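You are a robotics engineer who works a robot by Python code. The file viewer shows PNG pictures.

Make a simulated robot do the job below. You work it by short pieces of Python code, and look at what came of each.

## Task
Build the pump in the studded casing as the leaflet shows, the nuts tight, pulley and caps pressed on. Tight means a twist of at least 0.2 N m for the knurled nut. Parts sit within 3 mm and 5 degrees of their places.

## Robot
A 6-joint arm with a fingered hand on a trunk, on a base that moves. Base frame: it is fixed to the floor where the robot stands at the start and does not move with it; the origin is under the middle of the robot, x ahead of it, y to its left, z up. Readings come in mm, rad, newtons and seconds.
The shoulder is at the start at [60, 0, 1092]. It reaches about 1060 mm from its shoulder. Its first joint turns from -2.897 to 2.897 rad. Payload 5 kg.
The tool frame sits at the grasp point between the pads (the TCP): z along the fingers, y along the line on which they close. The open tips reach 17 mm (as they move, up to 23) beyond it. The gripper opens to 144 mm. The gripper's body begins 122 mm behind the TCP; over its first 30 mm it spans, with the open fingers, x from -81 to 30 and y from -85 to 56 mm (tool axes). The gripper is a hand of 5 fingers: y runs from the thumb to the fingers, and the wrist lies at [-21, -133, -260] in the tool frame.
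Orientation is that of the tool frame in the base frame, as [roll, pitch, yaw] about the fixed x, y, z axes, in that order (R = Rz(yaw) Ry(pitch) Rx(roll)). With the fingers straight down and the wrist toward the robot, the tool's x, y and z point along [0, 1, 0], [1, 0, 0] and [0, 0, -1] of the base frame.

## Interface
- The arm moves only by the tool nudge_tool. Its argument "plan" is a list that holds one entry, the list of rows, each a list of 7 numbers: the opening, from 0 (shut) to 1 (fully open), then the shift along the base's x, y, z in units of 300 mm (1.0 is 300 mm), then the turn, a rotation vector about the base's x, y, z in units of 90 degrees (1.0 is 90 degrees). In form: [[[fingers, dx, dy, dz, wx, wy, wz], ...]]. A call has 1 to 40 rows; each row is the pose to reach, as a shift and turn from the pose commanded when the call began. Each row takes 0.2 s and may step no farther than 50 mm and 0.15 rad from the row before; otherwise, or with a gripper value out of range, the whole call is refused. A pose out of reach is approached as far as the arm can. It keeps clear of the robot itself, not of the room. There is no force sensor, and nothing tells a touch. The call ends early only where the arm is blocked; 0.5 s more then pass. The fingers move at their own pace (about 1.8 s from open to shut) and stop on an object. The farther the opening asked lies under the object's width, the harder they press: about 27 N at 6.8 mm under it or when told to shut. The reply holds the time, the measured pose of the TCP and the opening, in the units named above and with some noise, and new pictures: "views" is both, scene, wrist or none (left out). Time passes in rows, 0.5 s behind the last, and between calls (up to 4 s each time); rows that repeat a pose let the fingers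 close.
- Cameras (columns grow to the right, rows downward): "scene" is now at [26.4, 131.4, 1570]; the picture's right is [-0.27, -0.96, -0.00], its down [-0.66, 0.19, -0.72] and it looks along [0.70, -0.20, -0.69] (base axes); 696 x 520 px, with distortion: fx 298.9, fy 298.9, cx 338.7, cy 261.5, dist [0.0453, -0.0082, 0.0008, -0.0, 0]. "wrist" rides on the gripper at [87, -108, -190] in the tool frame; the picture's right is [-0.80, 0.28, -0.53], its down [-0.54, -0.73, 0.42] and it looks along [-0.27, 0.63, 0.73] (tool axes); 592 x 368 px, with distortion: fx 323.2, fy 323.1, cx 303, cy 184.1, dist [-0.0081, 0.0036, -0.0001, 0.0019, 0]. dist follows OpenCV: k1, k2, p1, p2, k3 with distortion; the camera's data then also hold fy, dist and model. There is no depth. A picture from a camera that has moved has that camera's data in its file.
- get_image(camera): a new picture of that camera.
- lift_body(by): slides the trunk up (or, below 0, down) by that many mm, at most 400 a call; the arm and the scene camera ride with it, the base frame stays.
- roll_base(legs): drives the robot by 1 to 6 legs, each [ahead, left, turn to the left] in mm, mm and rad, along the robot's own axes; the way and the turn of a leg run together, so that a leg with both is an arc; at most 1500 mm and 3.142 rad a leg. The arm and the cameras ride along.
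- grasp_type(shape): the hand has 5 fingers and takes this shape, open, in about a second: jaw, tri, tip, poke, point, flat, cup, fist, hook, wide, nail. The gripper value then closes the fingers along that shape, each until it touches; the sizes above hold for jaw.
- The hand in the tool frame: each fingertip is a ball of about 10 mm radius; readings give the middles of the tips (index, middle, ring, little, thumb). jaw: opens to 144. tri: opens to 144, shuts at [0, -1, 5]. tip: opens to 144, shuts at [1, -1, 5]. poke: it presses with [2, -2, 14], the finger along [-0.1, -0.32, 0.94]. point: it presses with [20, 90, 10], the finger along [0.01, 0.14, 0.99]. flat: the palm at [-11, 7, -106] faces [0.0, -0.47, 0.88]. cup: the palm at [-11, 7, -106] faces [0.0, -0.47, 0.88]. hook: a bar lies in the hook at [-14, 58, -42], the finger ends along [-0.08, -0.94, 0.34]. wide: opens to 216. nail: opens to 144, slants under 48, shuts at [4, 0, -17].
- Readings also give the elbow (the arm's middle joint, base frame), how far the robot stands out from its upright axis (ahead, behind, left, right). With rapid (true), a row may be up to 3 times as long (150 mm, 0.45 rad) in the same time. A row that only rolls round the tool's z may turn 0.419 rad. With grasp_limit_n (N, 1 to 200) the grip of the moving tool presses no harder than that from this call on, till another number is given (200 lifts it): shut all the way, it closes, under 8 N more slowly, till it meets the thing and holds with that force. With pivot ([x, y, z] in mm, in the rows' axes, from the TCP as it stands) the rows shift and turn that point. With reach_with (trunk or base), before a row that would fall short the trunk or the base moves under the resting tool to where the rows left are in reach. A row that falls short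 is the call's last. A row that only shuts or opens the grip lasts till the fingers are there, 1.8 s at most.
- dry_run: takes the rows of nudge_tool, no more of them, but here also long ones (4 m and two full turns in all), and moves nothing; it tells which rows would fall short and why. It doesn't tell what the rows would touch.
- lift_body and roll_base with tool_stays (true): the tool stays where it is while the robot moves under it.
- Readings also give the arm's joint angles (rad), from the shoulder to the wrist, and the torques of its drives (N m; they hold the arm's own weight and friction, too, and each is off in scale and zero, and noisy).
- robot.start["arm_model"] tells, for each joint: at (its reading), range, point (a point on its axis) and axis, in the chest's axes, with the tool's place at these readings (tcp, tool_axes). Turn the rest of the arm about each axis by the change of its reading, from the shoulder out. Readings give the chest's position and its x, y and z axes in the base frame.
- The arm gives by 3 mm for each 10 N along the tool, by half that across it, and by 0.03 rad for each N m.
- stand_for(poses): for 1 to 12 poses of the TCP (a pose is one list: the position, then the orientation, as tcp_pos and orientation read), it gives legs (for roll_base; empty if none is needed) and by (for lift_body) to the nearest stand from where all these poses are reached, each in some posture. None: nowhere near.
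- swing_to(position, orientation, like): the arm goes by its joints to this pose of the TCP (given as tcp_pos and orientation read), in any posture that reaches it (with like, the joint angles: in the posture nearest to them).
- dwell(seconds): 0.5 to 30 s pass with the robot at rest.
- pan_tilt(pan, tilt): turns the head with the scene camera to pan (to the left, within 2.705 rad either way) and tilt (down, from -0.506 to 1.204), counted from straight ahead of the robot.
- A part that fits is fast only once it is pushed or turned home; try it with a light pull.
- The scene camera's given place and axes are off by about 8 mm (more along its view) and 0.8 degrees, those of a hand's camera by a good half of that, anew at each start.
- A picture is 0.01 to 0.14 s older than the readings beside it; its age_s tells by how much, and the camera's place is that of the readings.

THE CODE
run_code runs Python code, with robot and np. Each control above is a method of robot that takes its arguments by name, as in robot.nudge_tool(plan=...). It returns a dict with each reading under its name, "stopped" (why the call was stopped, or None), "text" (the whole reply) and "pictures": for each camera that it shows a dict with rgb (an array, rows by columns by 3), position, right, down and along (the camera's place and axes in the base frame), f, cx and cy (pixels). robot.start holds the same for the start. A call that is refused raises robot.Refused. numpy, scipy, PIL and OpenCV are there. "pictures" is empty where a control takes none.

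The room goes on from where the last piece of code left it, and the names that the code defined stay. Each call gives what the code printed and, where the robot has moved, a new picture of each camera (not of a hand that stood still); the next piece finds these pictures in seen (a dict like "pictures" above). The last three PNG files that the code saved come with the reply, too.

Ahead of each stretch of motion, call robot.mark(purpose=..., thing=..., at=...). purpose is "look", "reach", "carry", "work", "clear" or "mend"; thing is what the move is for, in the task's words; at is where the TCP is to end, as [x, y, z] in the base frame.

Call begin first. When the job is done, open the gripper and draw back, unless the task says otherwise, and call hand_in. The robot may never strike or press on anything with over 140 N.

Request:
begin()

```text
The code runs in /workdir/runs/start0.
time: 0.0
tcp_pos: [258.9, -278.5, 1169.8]
orientation: [-3.14, -0.001, 1.571]
finger_gap: 143.5
shape: jaw
fingertips: [[9.4, 81.1, 4.5], [-15.6, 82.0, 6.1], [-38.9, 82.6, -0.8], [-61.5, 80.0, -25.4], [0.2, -83.2, 3.0]]
joint angles: [1.356, -0.412, 0.0, 2.084, 0.157, 1.628, -1.946]
joint torques: [0.14, -7.91, 0.26, -13.46, 2.7, 1.07, -0.01]
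elbow: [38.6, 98.5, 1432.8]
trunk travel left (down, up): [-501.0, 89.0]
robot x, y, heading: [-2.8, 1.3, -0.003]
stands out: [366.0, 319.0, 319.0, 367.0]
chest position: [0.3, -0.3, 1092.7]
chest axes: [[1.0, 0.0, 0.0002], [0.0, 1.0, 0.0], [-0.0002, 0.0, 1.0]]
head pan, tilt: [-0.274, 0.761]
at 0 s; pictures: scene, wrist
```

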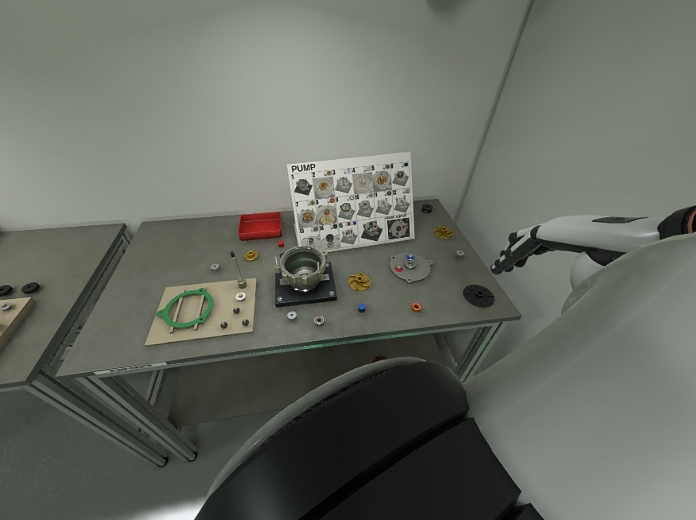

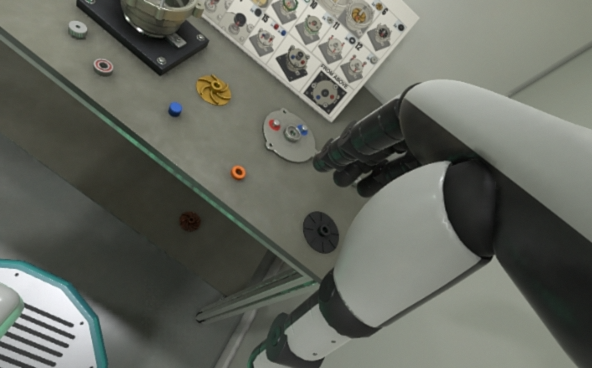

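```python
import numpy as np, cv2, json
from PIL import Image
s=robot.start
print(s.keys())
for k,v in s.items():
    if k!='pictures': print(k, v)
for c,p in s['pictures'].items():
    print(c,{k:(v if k!='rgb' else v.shape) for k,v in p.items()})
im=s['pictures']['scene']['rgb']
def crop(im,x0,y0,x1,y1,sc,name):
    c=cv2.resize(im[y0:y1,x0:x1],None,fx=sc,fy=sc,interpolation=cv2.INTER_CUBIC)
    Image.fromarray(c).save(name)
crop(im,280,140,430,260,8,'a.png')
crop(im,130,190,520,360,4,'b.png')
print([m for m in dir(robot) if not m.startswith('_')])
```

```text
dict_keys(['stopped', 'text', 'time', 'tcp_pos', 'orientation', 'finger_gap', 'shape', 'fingertips', 'joint angles', 'joint torques', 'elbow', 'trunk travel left (down, up)', 'robot x, y, heading', 'stands out', 'chest position', 'chest axes', 'head pan, tilt', 'pictures', 'arm_model'])
stopped None
text time: 0.0
tcp_pos: [258.9, -278.5, 1169.8]
orientation: [-3.14, -0.001, 1.571]
finger_gap: 143.5
shape: jaw
fingertips: [[9.4, 81.1, 4.5], [-15.6, 82.0, 6.1], [-38.9, 82.6, -0.8], [-61.5, 80.0, -25.4], [0.2, -83.2, 3.0]]
joint angles: [1.356, -0.412, 0.0, 2.084, 0.157, 1.628, -1.946]
joint torques: [0.14, -7.91, 0.26, -13.46, 2.7, 1.07, -0.01]
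elbow: [38.6, 98.5, 1432.8]
trunk travel left (down, up): [-501.0, 89.0]
robot x, y, heading: [-2.8, 1.3, -0.003]
stands out: [366.0, 319.0, 319.0, 367.0]
chest position: [0.3, -0.3, 1092.7]
chest axes: [[1.0, 0.0, 0.0002], [0.0, 1.0, 0.0], [-0.0002, 0.0, 1.0]]
head pan, tilt: [-0.274, 0.761]
time 0.0
tcp_pos [258.9, -278.5, 1169.8]
orientation [-3.14, -0.001, 1.571]
finger_gap 143.5
shape jaw
fingertips [[9.4, 81.1, 4.5], [-15.6, 82.0, 6.1], [-38.9, 82.6, -0.8], [-61.5, 80.0, -25.4], [0.2, -83.2, 3.0]]
joint angles [1.356, -0.412, 0.0, 2.084, 0.157, 1.628, -1.946]
joint torques [0.14, -7.91, 0.26, -13.46, 2.7, 1.07, -0.01]
elbow [38.6, 98.5, 1432.8]
trunk travel left (down, up) [-501.0, 89.0]
robot x, y, heading [-2.8, 1.3, -0.003]
stands out [366.0, 319.0, 319.0, 367.0]
chest position [0.3, -0.3, 1092.7]
chest axes [[1.0, 0.0, 0.0002], [0.0, 1.0, 0.0], [-0.0002, 0.0, 1.0]]
head pan, tilt [-0.274, 0.761]
arm_model {'at': [1.35612, -0.41225, 0.0, 2.08322, 0.15778, 1.62787, -1.94587], 'range': [[-2.86234, 2.86234], [-1.46608, 2.05949], [0.0, 0.0], [0.03491, 2.56563], [-2.86234, 2.86234], [-2.86234, 2.86234], [-3.00197, 3.00197]], 'point': [[60.1, 0.0, -171.4], [60.2, 0.1, 0.2], [51.1, 41.6, 97.5], [37.7, 103.5, 340.0], [66.3, -27.9, 365.8], [125.4, -299.1, 338.0], [167.6, -299.2, 282.0]], 'axis': [[-0.0002, 0.0, -1.0], [0.9771, 0.213, -0.0002], [0.0, 0.0, 0.0], [0.9771, 0.213, -0.0002], [0.2119, -0.9722, -0.0999], [0.9445, -0.3174, 0.0852], [0.6016, -0.0001, -0.7988]], 'slides': [False, False, False, False, False, False, False], 'tcp': [258.7, -277.9, 77.7], 'tool_axes': [[0.0001, 1.0, -0.0001], [1.0, -0.0001, -0.0002], [-0.0002, -0.0001, -1.0]]}
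scene {'position': array([  26.4,  131.4, 1570. ]), 'right': array([-2.701e-01, -9.628e-01, -1.000e-04]), 'down': array([-0.6641,  0.1864, -0.724 ]), 'along': array([ 0.6971, -0.1955, -0.6898]), 'f': 298.9, 'cx': 338.7, 'cy': 261.5, 'fy': 298.9, 'dist': array([ 0.0453, -0.0082,  0.0008, -0.    ,  0.    ]), 'model': 'radial', 'age_s': 0.022, 'rgb': (520, 696, 3)}
wrist {'position': array([ 149.8, -190.3, 1358.3]), 'right': array([ 0.2843, -0.796 ,  0.5344]), 'down': array([-0.7256, -0.5429, -0.4228]), 'along': array([ 0.6266, -0.2676, -0.7319]), 'f': 323.2, 'cx': 303.0, 'cy': 184.1, 'fy': 323.1, 'dist': array([-0.0081,  0.0036, -0.0001,  0.0019,  0.    ]), 'model': 'radial', 'age_s': 0.023, 'rgb': (368, 592, 3)}
['Refused', 'start']
at 0 s; pictures: a.png, b.png
```

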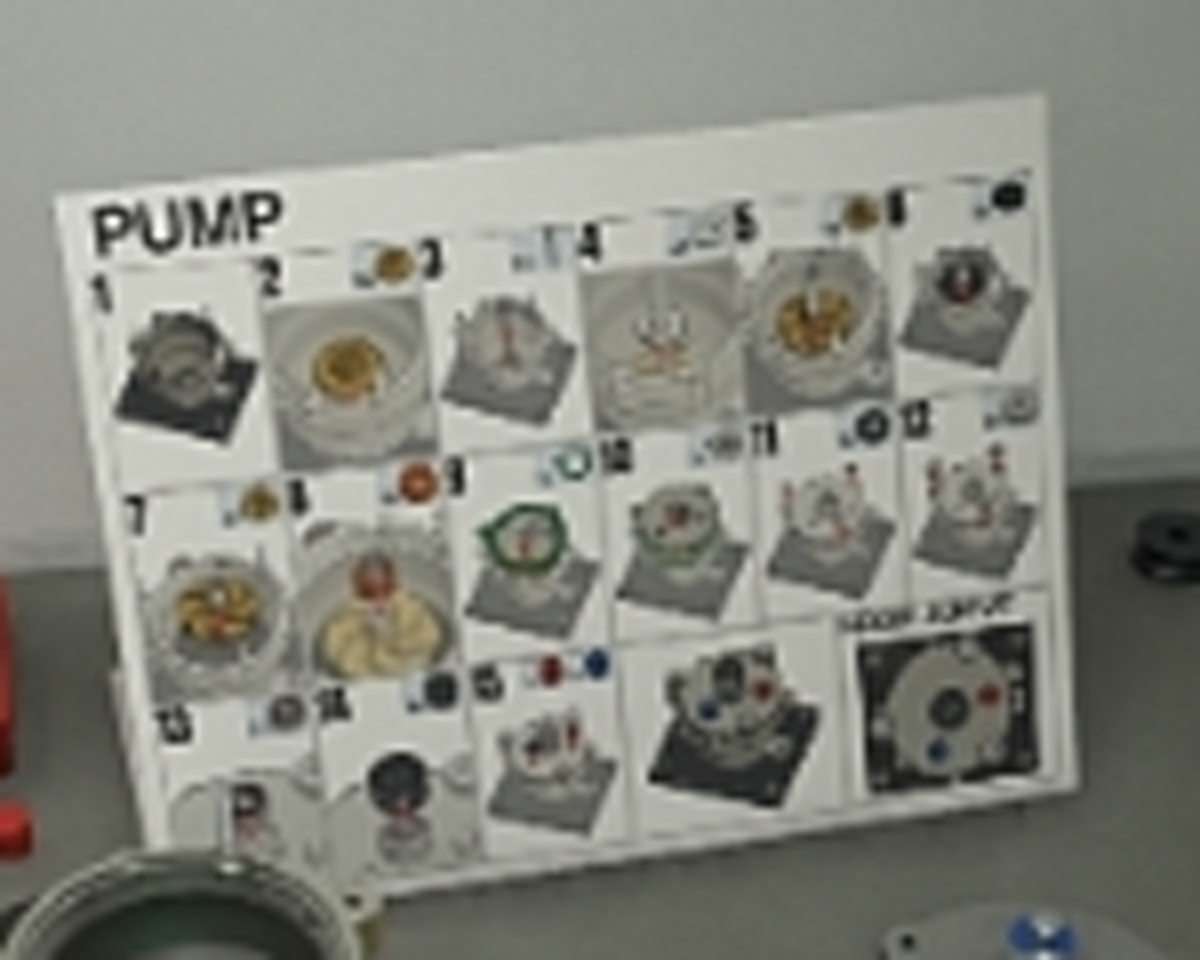

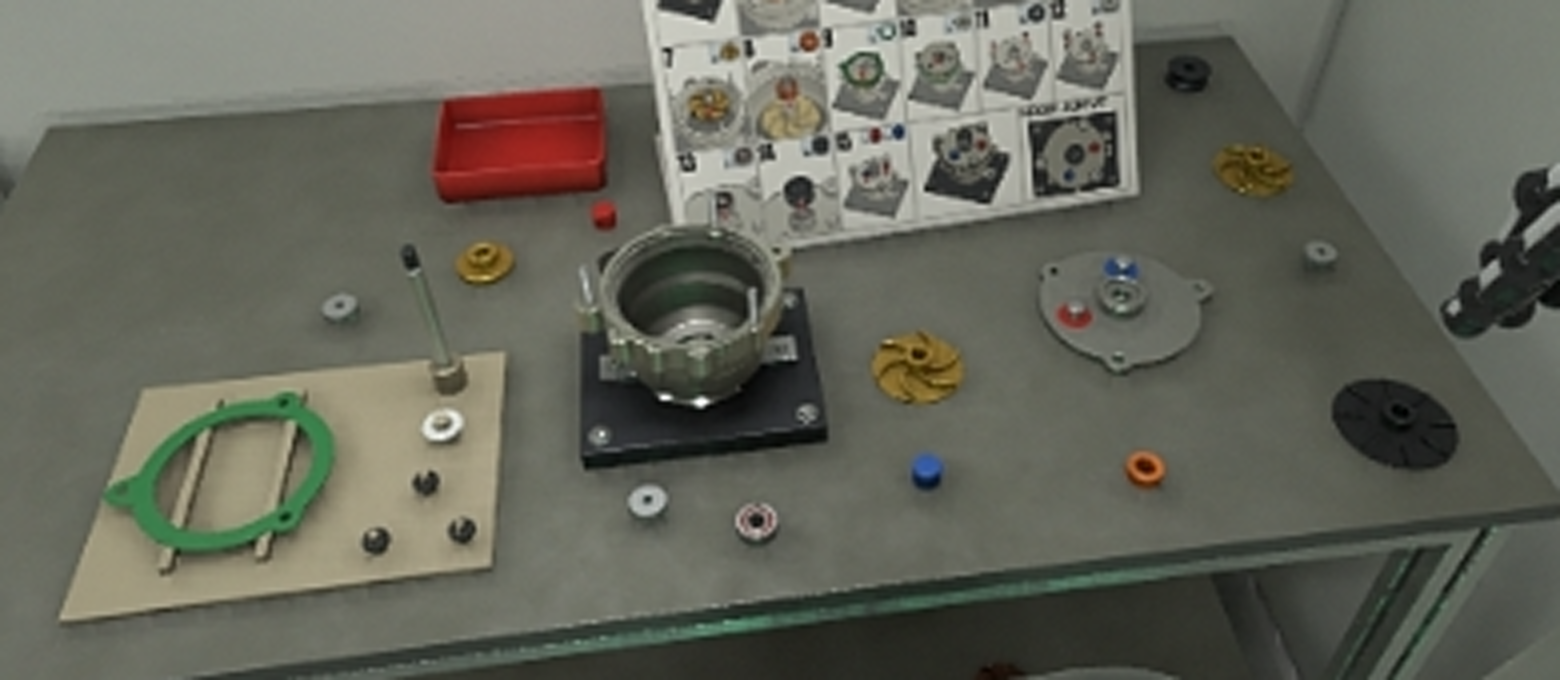

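```python
from scipy.spatial.transform import Rotation as Rot
def camR(p): 
    return np.array([p['right'],p['down'],p['along']],float)
def K(p): return np.array([[p['f'],0,p['cx']],[0,p.get('fy',p['f']),p['cy']],[0,0,1]],float)
def ray(p,u,v):
    x=cv2.undistortPoints(np.array([[[u,v]]],float),K(p),np.array(p['dist'],float))[0,0]
    d=camR(p).T@np.array([x[0],x[1],1.0]); return d/np.linalg.norm(d)
def onz(p,u,v,z):
    d=ray(p,u,v); o=np.array(p['position'],float); return o+d*(z-o[2])/d[2]
def proj(p,P):
    P=np.atleast_2d(np.array(P,float)); c=(P-np.array(p['position']))@camR(p).T
    uv,_=cv2.projectPoints(c,np.zeros(3),np.zeros(3),K(p),np.array(p['dist'],float))
    uv=uv[:,0]; return uv[0] if len(uv)==1 else uv
def tri(obs):
    A=np.zeros((3,3));b=np.zeros(3)
    for p,u,v in obs:
        d=ray(p,u,v);M=np.eye(3)-np.outer(d,d);A+=M;b+=M@np.array(p['position'])
    X=np.linalg.solve(A,b)
    return X,[np.round(proj(p,X)-[u,v],1) for p,u,v in obs]
def avgimg(cam,n=8):
    ps=[robot.get_image(camera=cam)['pictures'][cam] for i in range(n)]
    p=dict(ps[-1]); p['rgb']=np.clip(np.mean([q['rgb'].astype(float) for q in ps],0)+.5,0,255).astype(np.uint8)
    for k in ['position','right','down','along']: p[k]=np.mean([q[k] for q in ps],0)
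    return p
np.set_printoptions(precision=2,suppress=True,linewidth=150)
r=robot.get_image(camera='scene'); print(r['text'])
S0=avgimg('scene',6); W0=avgimg('wrist',6)
print(robot.get_image(camera='scene')['text'])
crop(W0['rgb'],0,0,440,270,3.5,'a.png')
crop(S0['rgb'],130,190,520,360,4,'b.png')
for n,a,b in [('blue',(361.8,306.5),(175,108)),('orange',(416.3,306.3),(238.5,171.8)),('bearing',(318.8,319.8),(103,65.5)),('nut',(291.8,314.7),(77,27.5)),('disc',(479.3,292.5),(323.5,230))]:
    print(n,tri([(S0,*a),(W0,*b)]))
```

```text
taken
taken
blue (array([546.57, -85.61, 859.57]), [array([-0.2, -2. ]), array([-2.3,  2.5])])
orange (array([ 504.36, -242.38,  859.42]), [array([-0.3, -2.1]), array([-2.2,  2.6])])
bearing (array([541.25,  47.78, 851.49]), [array([-0.2, -2.3]), array([-2.7,  2.9])])
nut (array([577.59, 120.26, 854.21]), [array([-0.1, -2.1]), array([-2.5,  2.5])])
disc (array([ 489.95, -440.42,  874.37]), [array([-0.2, -1.5]), array([-1.5,  1.8])])
at 0 s; pictures: a.png, b.png
```

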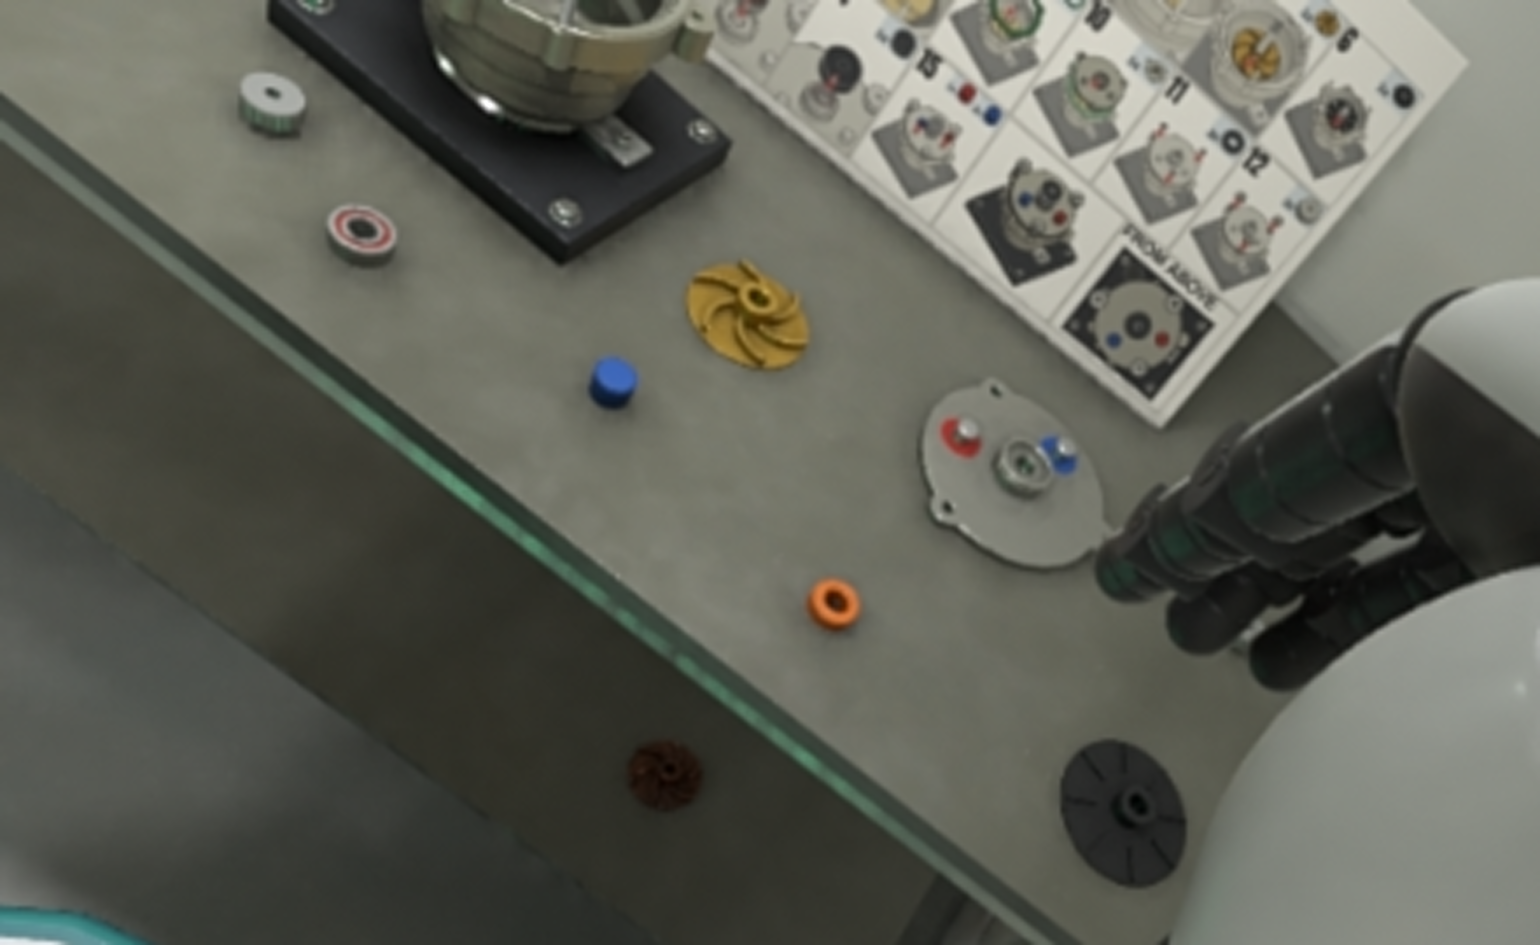

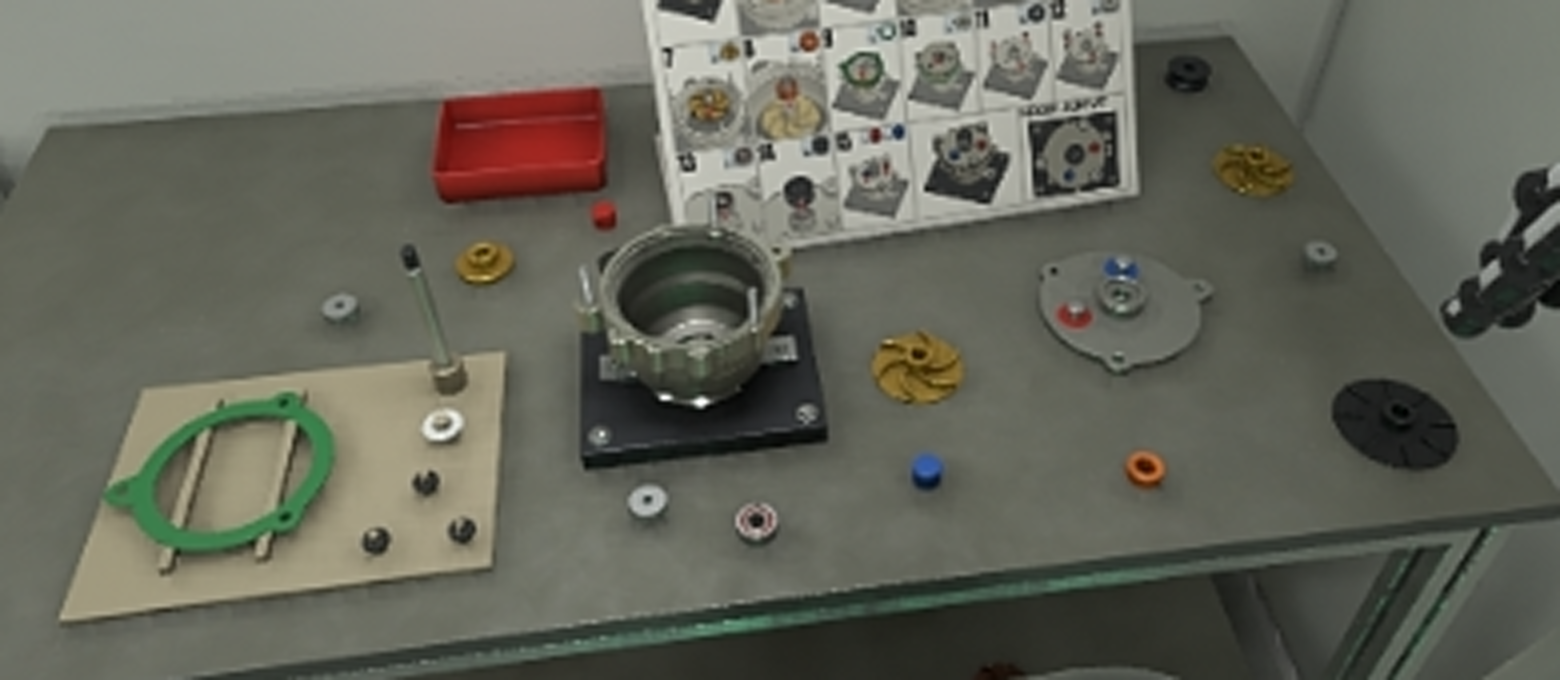

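```python
def bp(x,y): return (130+(x+.5)/4-.5,190+(y+.5)/4-.5)
items={'bush':(484,262,852),'nutL':(340,305,855),'nutM':(647,498,855),'nutR':(1320,251,855),'bearing':(756,519,853),'blue':(927,464,860),'red':(604,209,860),'orange':(1145,465,855),
'imp1':(918,366,848),'imp2':(1253,168,848),'disc':(1395,422,848),'cover':(1120,308,850),'pulley':(1188,68,862),'shaftfoot':(450,385,850),'thrust':(442,425,860),'w1':(426,483,858),'w2':(376,541,858),'w3':(462,529,858),'gasket':(232,475,860),
'base_fl':(584,465,845),'base_fr':(828,440,845),'tab_FL':(-300,750,845),'tab_FR':(1560,510,845),'tab_BR':(1232,37,845),'tab_BL':(50,128,845),'leaf_BR':(1138,196,845),'board_FL':(62,621,845),'board_BR':(505,353,845),'board_FR':(491,568,845),'tray_FL':(440,200,845),'tray_FR':(605,190,845)}
P={}
for n,(x,y,z) in items.items():
    P[n]=onz(S0,*bp(x,y),z); print(n,P[n])
print(tri([(S0,280+1045/8-.5,140+95/8-.5),(W0,1468/3.5-.5,62/3.5-.5)]))
print(tri([(S0,280+1080/8-.5,140+790/8-.5),(W0,1162/3.5-.5,428/3.5-.5)]))
print(tri([(S0,*bp(828,440)),(W0,562/3.5-.5,262/3.5-.5)]))
print(robot.nudge_tool.__doc__)
```

```text
bush [868.13 219.93 852.  ]
nutL [842.14 339.59 855.  ]
nutM [571.86 121.98 855.  ]
nutR [ 678.24 -498.11  855.  ]
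bearing [533.63  49.33 853.  ]
blue [542.3  -83.39 860.  ]
red [903.02 108.2  860.  ]
orange [ 501.54 -241.45  855.  ]
imp1 [ 648.29 -112.46  848.  ]
imp2 [ 808.89 -508.73  848.  ]
disc [ 493.41 -449.89  848.  ]
cover [ 664.03 -299.47  850.  ]
pulley [ 965.43 -518.03  862.  ]
shaftfoot [728.75 255.63 850.  ]
thrust [678.77 261.52 860.  ]
w1 [627.34 275.17 858.  ]
w2 [585.19 309.99 858.  ]
w3 [578.86 251.97 858.  ]
gasket [672.15 409.63 860.  ]
base_fl [622.93 162.88 845.  ]
base_fr [595.94 -21.63 845.  ]
tab_FL [553.52 702.97 845.  ]
tab_FR [ 392.28 -516.46  845.  ]
tab_BR [1030.64 -609.69  845.  ]
tab_BL [1195.55  621.62  845.  ]
leaf_BR [ 803.17 -385.    845.  ]
board_FL [587.85 512.59 845.  ]
board_BR [757.58 211.42 845.  ]
board_FR [549.9  236.31 845.  ]
tray_FL [976.35 254.86 845.  ]
tray_FR [949.67 102.94 845.  ]
(array([ 946.64, -386.09, 1124.76]), [array([ 0.2, -0.4]), array([-0.6,  0.2])])
(array([ 790.32, -377.83,  864.54]), [array([ 0.3, -1.3]), array([-1.6,  1. ])])
(array([602.02, -23.02, 848.62]), [array([-0.1, -2.3]), array([-2.7,  2.7])])
None
at 0 s; pictures: none, as the robot has not moved
```

```python
from scipy.optimize import least_squares
AM=robot.start['arm_model']
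q0=np.array(AM['at']); qr=np.array(AM['range']); pts=np.array(AM['point']); axs=np.array(AM['axis'])
T0=np.array(AM['tcp']); R0m=np.array(AM['tool_axes']).T
def fk(q,full=False):
    R=np.eye(3);t=np.zeros(3);J=[]
    for i in range(7):
        J.append(R@pts[i]+t)
        if i==2: continue
        a=axs[i]/np.linalg.norm(axs[i]);Ri=Rot.from_rotvec(a*(q[i]-q0[i])).as_matrix()
        t=R@(pts[i]-Ri@pts[i])+t;R=R@Ri
    return (R@T0+t,R@R0m,np.array(J)) if full else (R@T0+t,R@R0m)
RD=np.array([[0,1,0],[1,0,0],[0,0,-1.]]).T
def Rz(d): return Rot.from_euler('z',d,degrees=True).as_matrix()
def Rx(d): return Rot.from_euler('x',d,degrees=True).as_matrix()
def Ry(d): return Rot.from_euler('y',d,degrees=True).as_matrix()
idx=[0,1,3,4,5,6]
def ik(p,R,qi,chest=(0,0,1092.5),head=0):
    pl=Rz(-head)@(np.array(p)-chest);Rl=Rz(-head)@R
    def f(x):
        q=np.zeros(7);q[idx]=x;a,b=fk(q)
        return np.r_[a-pl,300*Rot.from_matrix(b@Rl.T).as_rotvec()]
    x0=np.clip(np.array(qi)[idx],qr[idx,0]+1e-3,qr[idx,1]-1e-3)
    r=least_squares(f,x0,bounds=(qr[idx,0],qr[idx,1]))
    q=np.zeros(7);q[idx]=r.x
    return q,np.linalg.norm(r.fun)
def rpy(R): return list(Rot.from_matrix(R).as_euler('xyz'))
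for ch in [(0,0,1092.5),(100,-120,1092.5)]:
  print(ch)
  for n in ['bush','shaftfoot','gasket','imp2','disc','pulley','red','orange','bearing']:
    p=P[n]; yaw=np.degrees(np.arctan2(p[1]-ch[1],p[0]-ch[0]-60))
    q,e=ik(p,Rz(yaw)@RD,q0,ch); print(n,round(yaw),q,round(e,1))
poses=[list(P[n])+rpy(Rz(y)@RD) for n,y in [('bush',15),('gasket',30),('imp2',-30),('disc',-30),('pulley',-30),('red',10),('orange',-20),('bearing',0)]]
print(robot.stand_for(poses=[[float(x) for x in p] for p in poses]))
a=np.array([robot.get_image(camera='wrist')['pictures']['wrist']['position'] for i in range(5)]);print(a)
print(onz(S0,286.5,163.8,1125))
```

```text
(0, 0, 1092.5)
bush 15 [-0.24  0.99  0.    1.03 -0.1   0.56 -0.2 ] 0.0
shaftfoot 21 [-0.33  0.66  0.    1.63  0.04  0.25 -0.19] 0.0
gasket 34 [-0.55  0.69  0.    1.54  0.    0.31 -0.18] 0.0
imp2 -34 [ 0.62  1.44  0.    0.21 -0.24  0.98 -0.3 ] 3.3
disc -46 [ 0.85  0.46  0.    1.96  0.33  0.09 -0.41] 0.0
pulley -30 [ 0.54  1.47  0.    0.21 -0.18  0.7  -0.18] 110.2
red 7 [-0.1   1.03  0.    0.94 -0.12  0.62 -0.21] 0.0
orange -29 [ 0.56  0.2   0.    2.35 -0.63 -0.07  0.62] 0.0
bearing 6 [-0.04  0.14  0.    2.43 -0.45 -0.1   0.44] 0.0
(100, -120, 1092.5)
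bush 26 [-0.41  0.83  0.    1.32 -0.04  0.4  -0.18] 0.0
shaftfoot 33 [-0.54  0.58  0.    1.76  0.1   0.18 -0.22] 0.0
gasket 46 [-0.77  0.69  0.    1.54  0.    0.31 -0.18] 0.0
imp2 -31 [ 0.57  0.76  0.    1.46 -0.01  0.33 -0.18] 0.0
disc -45 [ 0.84  0.14  0.    2.45 -0.36 -0.12  0.37] 0.0
pulley -26 [ 0.49  1.34  0.    0.35 -0.22  0.93 -0.29] 0.0
red 17 [-0.26  0.79  0.    1.36 -0.04  0.4  -0.18] 0.0
orange -20 [ 0.44 -0.03  0.    2.57  0.7   0.11 -0.84] 48.2
bearing 24 [-0.35  0.02  0.    2.57  2.41  0.09 -2.52] 13.7
{'stopped': None, 'text': 'legs: None\nby: None', 'legs': None, 'by': None, 'pictures': {}}
[[ 149.8 -190.3 1358.3]
 [ 149.8 -190.3 1358.3]
 [ 149.8 -190.3 1358.3]
 [ 149.8 -190.3 1358.3]
 [ 149.8 -190.3 1358.3]]
[ 966.63   44.34 1125.  ]
at 0 s; pictures: scene, wrist
```

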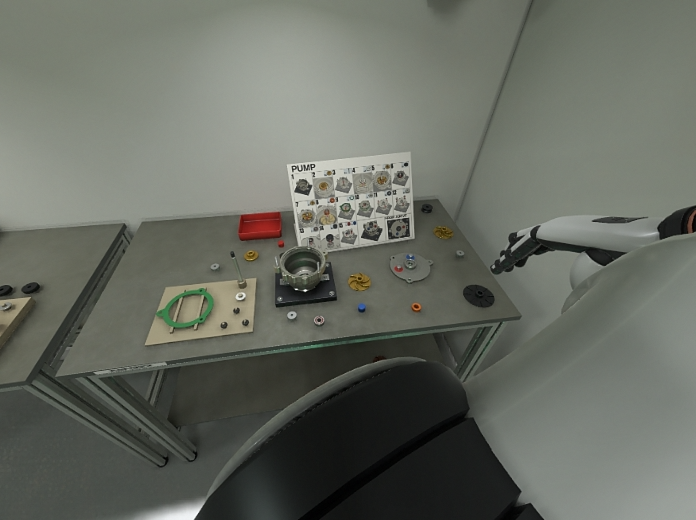

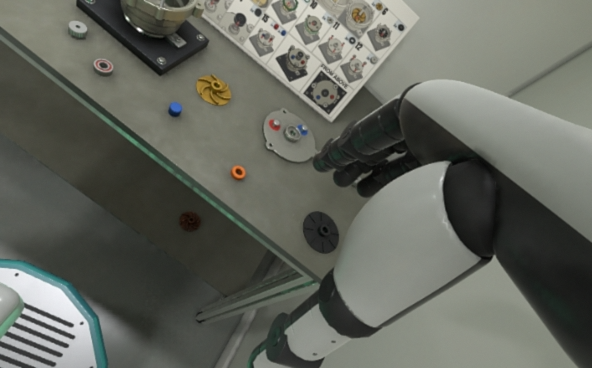

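```python
W=robot.start['pictures']['wrist']
def Rof(o): return Rot.from_euler('xyz',o).as_matrix()
Rs=Rof(robot.start['orientation']); ps=np.array(robot.start['tcp_pos'])
CAMt=Rs.T@(W['position']-ps); CAMR=camR(W)@Rs
print(CAMt,CAMR)
def wcam(p,R):
    d=dict(W); d.pop('rgb'); d['position']=np.array(p)+R@CAMt; M=CAMR@R.T
    d['right'],d['down'],d['along']=M; return d
ST={'p':ps.copy(),'R':RD.copy(),'g':1.0,'q':q0.copy(),'last':robot.start,'chest':np.array([0,0,1092.5]),'head':0.0}
LOG=[]
def mkrows(wps,smooth=3,start=None):
    # wps: (p,R,g,v) ; None keeps ; v mm per row
    p,R,g=(ST['p'],ST['R'],ST['g']) if start is None else start
    seq=[]
    for w in wps:
        p1=p if w[0] is None else np.array(w[0],float); R1=R if w[1] is None else w[1]; g1=g if w[2] is None else w[2]
        v=w[3] if len(w)>3 else 45
        wv=w[4] if len(w)>4 else 0.135
        rv=Rot.from_matrix(R1@R.T).as_rotvec()
        n=max(1,int(np.ceil(max(np.linalg.norm(p1-p)/v,np.linalg.norm(rv)/wv)-1e-6)))
        for i in range(1,n+1):
            s=i/n; seq.append((p+(p1-p)*s,Rot.from_rotvec(rv*s).as_matrix()@R,g+(g1-g)*s))
        p,R,g=p1,R1,g1
    if smooth>1:
        s0=(ST['p'],ST['R'],ST['g']) if start is None else start
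        ext=[s0]*(smooth-1)+seq+[seq[-1]]*(smooth-1); out=[]
        for i in range(len(ext)-smooth+1):
            e=ext[i:i+smooth]
            out.append((np.mean([a[0] for a in e],0),Rot.from_matrix([a[1] for a in e]).mean().as_matrix(),float(np.mean([a[2] for a in e]))))
        seq=out
    return seq
def torows(seq):
    return [[float(np.clip(g,0,1))]+[float(x) for x in (p-ST['p'])/300]+[float(x) for x in Rot.from_matrix(R@ST['R'].T).as_rotvec()/(np.pi/2)] for p,R,g in seq]
def upd(r):
    ST['last']=r; ST['q']=np.array(r['joint angles']); ST['chest']=np.array(r['chest position']); 
    ca=np.array(r['chest axes']); ST['head']=np.degrees(np.arctan2(ca[0][1],ca[0][0]))
def show(r):
    mp=np.array(r['tcp_pos']); mR=Rof(r['orientation'])
    print('t',r['time'],'stop',r['stopped'],'tcp',mp,'err',mp-ST['p'],'rerr',np.degrees(Rot.from_matrix(mR@ST['R'].T).as_rotvec()),'gap',r['finger_gap'],'q',np.array(r['joint angles']),'tq',np.array(r['joint torques']))
def runseq(seq,quiet=False,**kw):
    while seq:
        part,seq=seq[:40],seq[40:]
        r=robot.nudge_tool(plan=[torows(part)],**kw)
        ST['p'],ST['R'],ST['g']=part[-1]; upd(r); LOG.append(r)
        if not quiet: show(r)
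        if r['stopped']:
            print('STOPPED',r['text']); ST['p']=np.array(r['tcp_pos']); ST['R']=Rof(r['orientation']); break
    return r
def go(*wps,smooth=3,**kw): return runseq(mkrows(wps,smooth),**kw)
def check(*wps,smooth=3,dry=True,verbose=True):
    seq=mkrows(wps,smooth); q=ST['q'].copy(); Q=[];E=[]
    for p,R,g in seq:
        q,e=ik(p,R,q,ST['chest'],ST['head']);Q.append(q);E.append(e)
    Q=np.array(Q); dq=np.abs(np.diff(np.vstack([ST['q'],Q]),axis=0)).max(0)
    print('rows',len(seq),'maxerr',round(max(E),1),'qend',Q[-1],'min|q6|',round(np.abs(Q[:,5]).min(),2),'maxdq',dq)
    if dry: print(robot.dry_run(plan=[torows(seq[:40] if len(seq)<=40 else seq[::2]+[seq[-1]])])['text'])
    return Q
def mark(purpose,thing,at): robot.mark(purpose=purpose,thing=thing,at=[float(x) for x in at])
TL=np.array([967,44,1125.]);TR=np.array([947,-386,1125.]);BR=np.array([790,-378,865.]);BL=BR+TL-TR
nL=np.cross(TR-TL,TL-BL);nL/=np.linalg.norm(nL);print(nL)
mask=np.zeros((368,592),np.uint8)
cv2.fillPoly(mask,[np.array([(310,160),(400,92),(420,78),(480,84),(592,125),(592,368),(245,368),(262,325),(330,270),(345,200)])],1)
G=np.array([TL+(TR-TL)*a+(BL-TL)*b for a in np.linspace(0.02,.98,13) for b in np.linspace(0.12,.98,9)])
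handpts=np.array([[9,82,5],[-16,82,6],[-39,83,0],[-61,80,-27],[0,-83,3],[0,103,-30],[-60,103,-40]])
best=[]
rng=np.random.default_rng(0)
for i in range(20000):
    R=Rz(rng.uniform(-60,20))@Ry(rng.uniform(-35,5))@Rx(rng.uniform(-15,15))@RD
    p=np.array([rng.uniform(600,850),rng.uniform(-420,-100),rng.uniform(950,1150)])
    hp=p+handpts@R.T
    if ((hp-TL)@nL).min()<45 or hp[:,2].min()<940: continue
    c=wcam(p,R);uv=proj(c,G)
    ok=(uv[:,0]>2)&(uv[:,0]<589)&(uv[:,1]>2)&(uv[:,1]<365)
    ok[ok]&=mask[uv[ok,1].astype(int),uv[ok,0].astype(int)]==0
    a=proj(c,G+(TR-TL)/430)-uv;b=proj(c,G+(BL-TL)/304)-uv
    res=np.abs(a[:,0]*b[:,1]-a[:,1]*b[:,0])**.5
    best.append(((np.minimum(res,1.1)*ok).mean(),ok.mean(),res.min(),res.max(),p,R))
best.sort(key=lambda x:-x[0])
for b in best[:8]: print(np.round(b[:4],2),b[4],Rot.from_matrix(b[5]@RD.T).as_euler('xyz',degrees=True),ik(b[4],b[5],q0))
```

```text
[  88.41 -109.38 -188.24] [[-0.8   0.28 -0.54]
 [-0.54 -0.73  0.42]
 [-0.27  0.63  0.73]]
[-0.85  0.04  0.52]
[0.77 0.91 0.66 1.12] [ 780.12 -376.26 1041.18] [ 12.97 -31.11  14.77] (array([ 0.79,  0.98,  0.  ,  0.86,  0.89,  1.39, -1.91]), np.float64(5.2942803193266203e-11))
[0.77 0.94 0.68 0.98] [ 778.31 -367.39 1079.2 ] [ 11.94 -24.04  15.78] (array([ 0.76,  0.96,  0.  ,  0.73,  0.68,  1.43, -1.71]), np.float64(3.1610833721985517e-13))
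[0.76 0.92 0.63 1.16] [ 699.7  -255.19 1129.36] [-12.93 -25.67   7.61] (array([ 0.55,  0.13,  0.  ,  1.87,  1.27,  0.51, -1.96]), np.float64(1.6069050144314472e-13))
[0.76 0.92 0.72 0.94] [ 792.13 -366.96 1102.58] [  7.95 -16.73  17.2 ] (array([ 0.71,  1.11,  0.  ,  0.32,  0.41,  1.57, -1.5 ]), np.float64(3.4861121982222405e-13))
[0.75 0.92 0.73 0.91] [ 772.41 -370.16 1084.99] [ 11.92 -19.26  12.97] (array([ 0.75,  0.93,  0.  ,  0.73,  0.59,  1.41, -1.59]), np.float64(2.91913099734407e-13))
[0.75 0.84 0.81 1.02] [ 795.92 -301.18 1136.99] [-10.74  -9.77  18.48] (array([ 0.53,  0.63,  0.  ,  1.01,  0.34,  1.04, -1.42]), np.float64(1.0716785556269845e-12))
[0.75 0.81 0.86 0.99] [ 814.22 -355.47 1125.55] [ -0.03 -20.16  17.94] (array([ 0.67,  0.89,  0.  ,  0.68,  0.55,  1.28, -1.58]), np.float64(3.8871474444573253e-13))
[0.75 0.9  0.75 0.94] [ 790.19 -343.41 1107.28] [  2.09 -10.1   18.69] (array([ 0.64,  0.94,  0.  ,  0.55,  0.3 ,  1.46, -1.48]), np.float64(2.415852206116103e-13))
at 0 s; pictures: none, as the robot has not moved
```

```python
p1=np.array([740,-305,1105.]);R1=Rz(12)@Ry(-22)@Rx(-3)@RD
print(((p1+handpts@R1.T-TL)@nL).min(), proj(wcam(p1,R1),[TL,TR,BR,BL]))
Q=check((p1,R1,1.0))
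```

```text
115.17053203203399 [[136.52 -55.67]
 [392.82 189.79]
 [229.09 375.55]
 [-63.56 127.19]]
rows 13 maxerr 0.0 qend [ 0.66  0.44  0.    1.46  0.9   0.89 -1.79] min|q6| 0.89 maxdq [0.09 0.1  0.   0.1  0.08 0.11 0.06]
every row is in reach
fingertips at the last pose, as now bent (base frame): [[813.0, -280.0, 1130.0], [819.0, -304.0, 1131.0], [822.0, -327.0, 1138.0], [814.0, -350.0, 1162.0], [665.0, -320.0, 1071.0]]
at 0 s; pictures: scene, wrist
```

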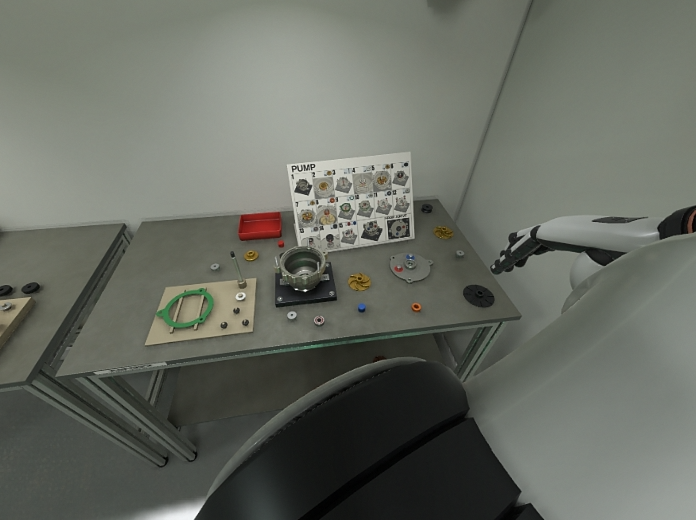

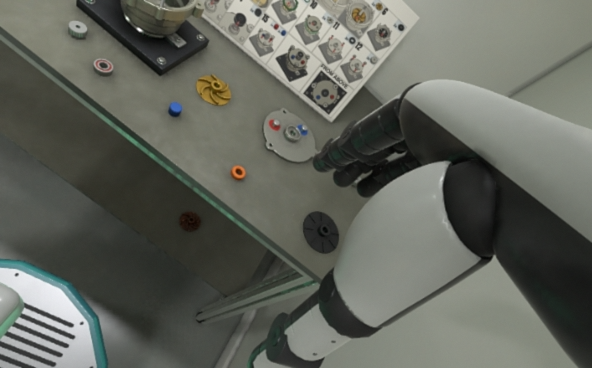

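```python
p1=np.array([775,-315,1085.])
print(((p1+handpts@R1.T-TL)@nL).min(), proj(wcam(p1,R1),[TL,TR,BR,BL]))
mark('look','leaflet',p1)
r=go((p1,R1,1.0))
VW={};VS={}
def snap(name,n=6,scene=True):
    VW[name]=avgimg('wrist',n); VW[name]['tcp']=np.array(ST['last']['tcp_pos']); VW[name]['R']=Rof(ST['last']['orientation']); VW[name]['cp']=ST['p'].copy(); VW[name]['cR']=ST['R'].copy()
    VW[name]['tips']=np.array(ST['last']['fingertips'])
    if scene:
        VS[name]=avgimg('scene',n)
        for k in ['tcp','R','cp','cR','tips']: VS[name][k]=VW[name][k]
    return VW[name]
VW['0']=W0;VS['0']=S0
for d in (W0,S0): d.update(tcp=ps,R=Rs,cp=ps,cR=RD,tips=np.array(robot.start['fingertips']))
w=snap('leaf1')
def rect(p,O,ex,ey,wd,ht,sc):
    xs,ys=np.meshgrid(np.arange(int(wd*sc))/sc,np.arange(int(ht*sc))/sc)
    X=np.array(O)+xs[...,None]*np.array(ex)+ys[...,None]*np.array(ey)
    c=(X-np.array(p['position']))@camR(p).T
    x=c[...,0]/c[...,2];y=c[...,1]/c[...,2];r2=x*x+y*y;k1,k2,p1_,p2_,k3=p['dist']
    f=1+k1*r2+k2*r2*r2+k3*r2**3
    u=p['f']*(x*f+2*p1_*x*y+p2_*(r2+2*x*x))+p['cx'];v=p['fy']*(y*f+p1_*(r2+2*y*y)+2*p2_*x*y)+p['cy']
    return cv2.remap(p['rgb'],u.astype(np.float32),v.astype(np.float32),cv2.INTER_CUBIC)
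def sharp(im,s=3,a=0.8):
    b=cv2.GaussianBlur(im.astype(np.float32),(0,0),s); return np.clip(im*(1+a)-a*b,0,255).astype(np.uint8)
ex=(TR-TL)/np.linalg.norm(TR-TL);ey=(BL-TL)/np.linalg.norm(BL-TL)
Image.fromarray(sharp(rect(w,TL-10*ex-10*ey,ex,ey,450,330,3.6))).save('a.png')
```

```text
74.50626036207557 [[ 114.95  -89.68]
 [ 401.15  185.67]
 [ 218.71  393.1 ]
 [-114.08  113.91]]
t 4.0 stop None tcp [ 774.8 -314.5 1084.7] err [-0.2  0.5 -0.3] rerr [ 0.12 -0.16 -0.08] gap 143.9 q [ 0.64  0.55  0.    1.35  0.9   0.87 -1.76] tq [  0.54 -28.84   0.36 -14.56   2.59   0.63   0.07]
at 4 s; pictures: scene, wrist, a.png
```

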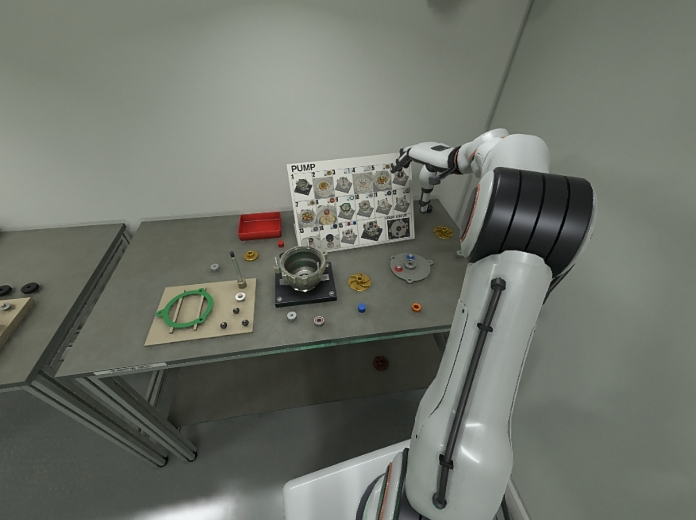

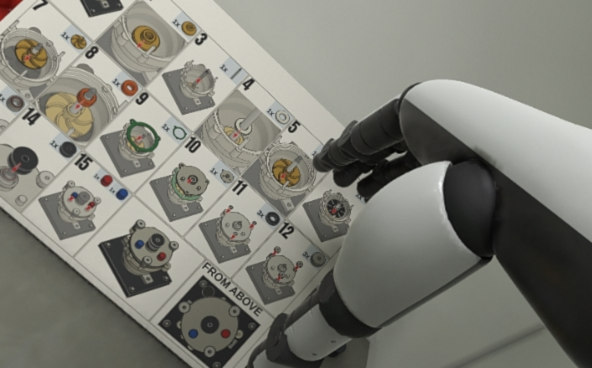

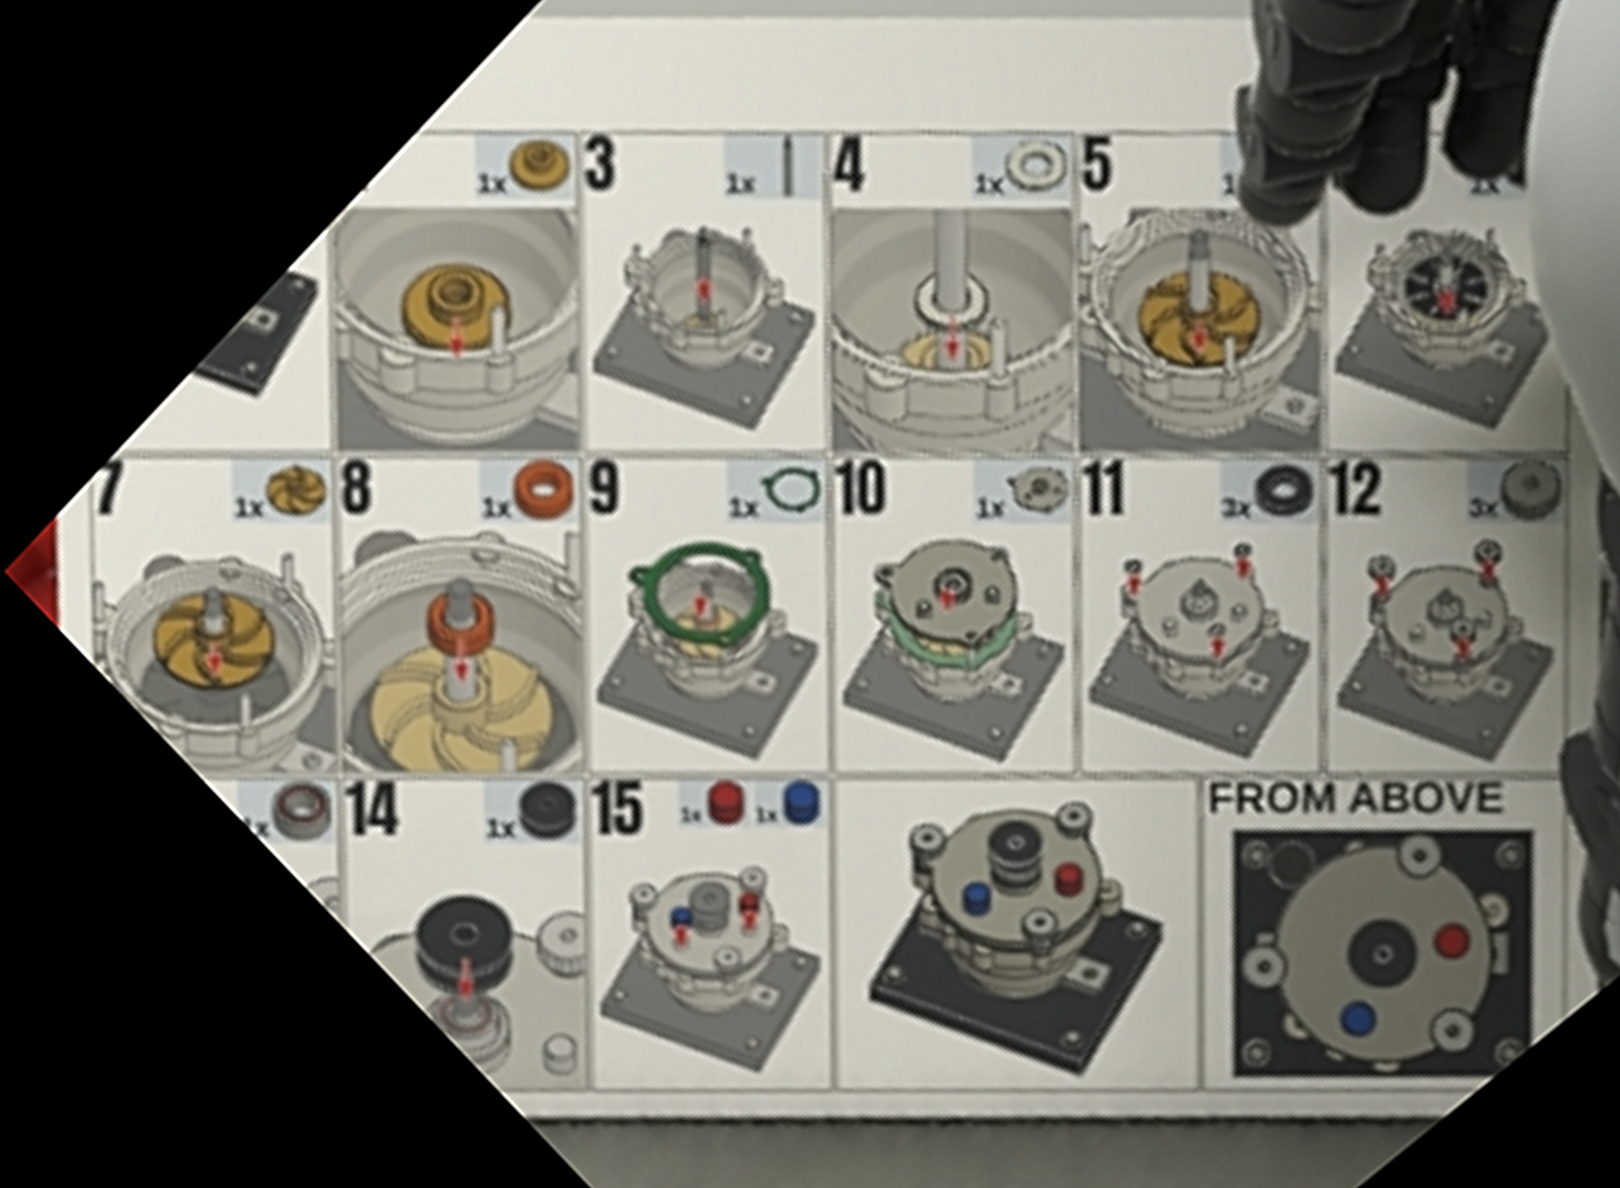

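```python
p2=np.array([745,10,1040.]);R2=Rz(15)@RD
print(proj(wcam(p2,R2),[[675,65,935],P['bush'],P['shaftfoot'],P['red']]))
Q=check((p2,R2,0.35))
mark('reach','bush',p2)
r=robot.grasp_type(shape='tip'); upd(r); print(r['text'])
w=snap('tipopen',3)
r=go((p2,R2,0.35)); print(r['text'])
w=snap('cas1')
crop(w['rgb'],0,0,400,368,3.2,'a.png')
crop(VS['cas1']['rgb'],230,130,430,330,6,'b.png')
crop(VS['tipopen']['rgb'],370,110,500,230,8,'c.png')
```

```text
[[141.69 301.69]
 [163.04 116.39]
 [ 34.58 148.53]
 [240.8  160.34]]
rows 10 maxerr 0.0 qend [ 0.08  0.37  0.    1.56  0.16  0.72 -0.75] min|q6| 0.68 maxdq [0.07 0.05 0.   0.06 0.12 0.05 0.15]
every row is in reach
fingertips at the last pose, as now bent (base frame): [[821.0, 40.0, 1035.0], [828.0, 16.0, 1034.0], [835.0, -6.0, 1040.0], [838.0, -28.0, 1067.0], [664.0, -11.0, 1037.0]]
time: 4.8
tcp_pos: [774.6, -314.6, 1084.6]
orientation: [2.754, 0.047, 1.757]
finger_gap: 140.4
shape: tip
fingertips: [[1.1, 76.3, 6.2], [-12.6, -5.0, -63.9], [-35.7, -9.5, -76.0], [-52.4, -13.0, -80.1], [0.2, -83.2, 3.0]]
joint angles: [0.637, 0.546, 0.0, 1.354, 0.902, 0.864, -1.765]
joint torques: [0.3, -28.22, 0.1, -14.7, 2.45, 0.66, 0.0]
elbow: [236.3, -128.2, 1374.1]
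trunk travel left (down, up): [-501.0, 89.0]
robot x, y, heading: [-2.8, 1.3, -0.003]
stands out: [860.0, 319.0, 319.0, 427.0]
chest position: [2.2, -0.9, 1091.5]
chest axes: [[1.0, 0.0, -0.0012], [0.0, 1.0, 0.0006], [0.0012, -0.0006, 1.0]]
head pan, tilt: [-0.274, 0.761]
t 8.1 stop None tcp [ 744.8    9.4 1040.4] err [-0.2 -0.6  0.4] rerr [ 0.    0.21 -0.03] gap 47.1 q [ 0.08  0.37  0.    1.55  0.16  0.73 -0.75] tq [ -0.06 -26.05   0.34 -14.75   0.87  -2.27   0.04]
time: 8.1
tcp_pos: [744.8, 9.4, 1040.4]
orientation: [-3.138, -0.001, 1.832]
finger_gap: 47.1
shape: tip
fingertips: [[0.9, 35.6, 6.0], [-12.2, -5.5, -67.1], [-35.2, -9.8, -79.4], [-51.7, -11.3, -88.6], [-0.2, -35.7, 4.2]]
joint angles: [0.08, 0.372, 0.0, 1.553, 0.157, 0.733, -0.75]
joint torques: [-0.06, -26.05, 0.34, -14.75, 0.87, -2.27, 0.04]
elbow: [224.1, -14.3, 1408.0]
joints allow a turn about the tool's z of: [2.094, -1.396]
trunk travel left (down, up): [-501.0, 89.0]
robot x, y, heading: [-2.8, 1.3, -0.003]
stands out: [812.0, 319.0, 319.0, 319.0]
chest position: [1.3, 0.1, 1091.8]
chest axes: [[1.0, 0.0001, -0.0014], [-0.0001, 1.0, -0.0003], [0.0014, 0.0003, 1.0]]
head pan, tilt: [-0.274, 0.761]
at 8 s; pictures: scene, wrist, a.png, b.png, c.png
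```

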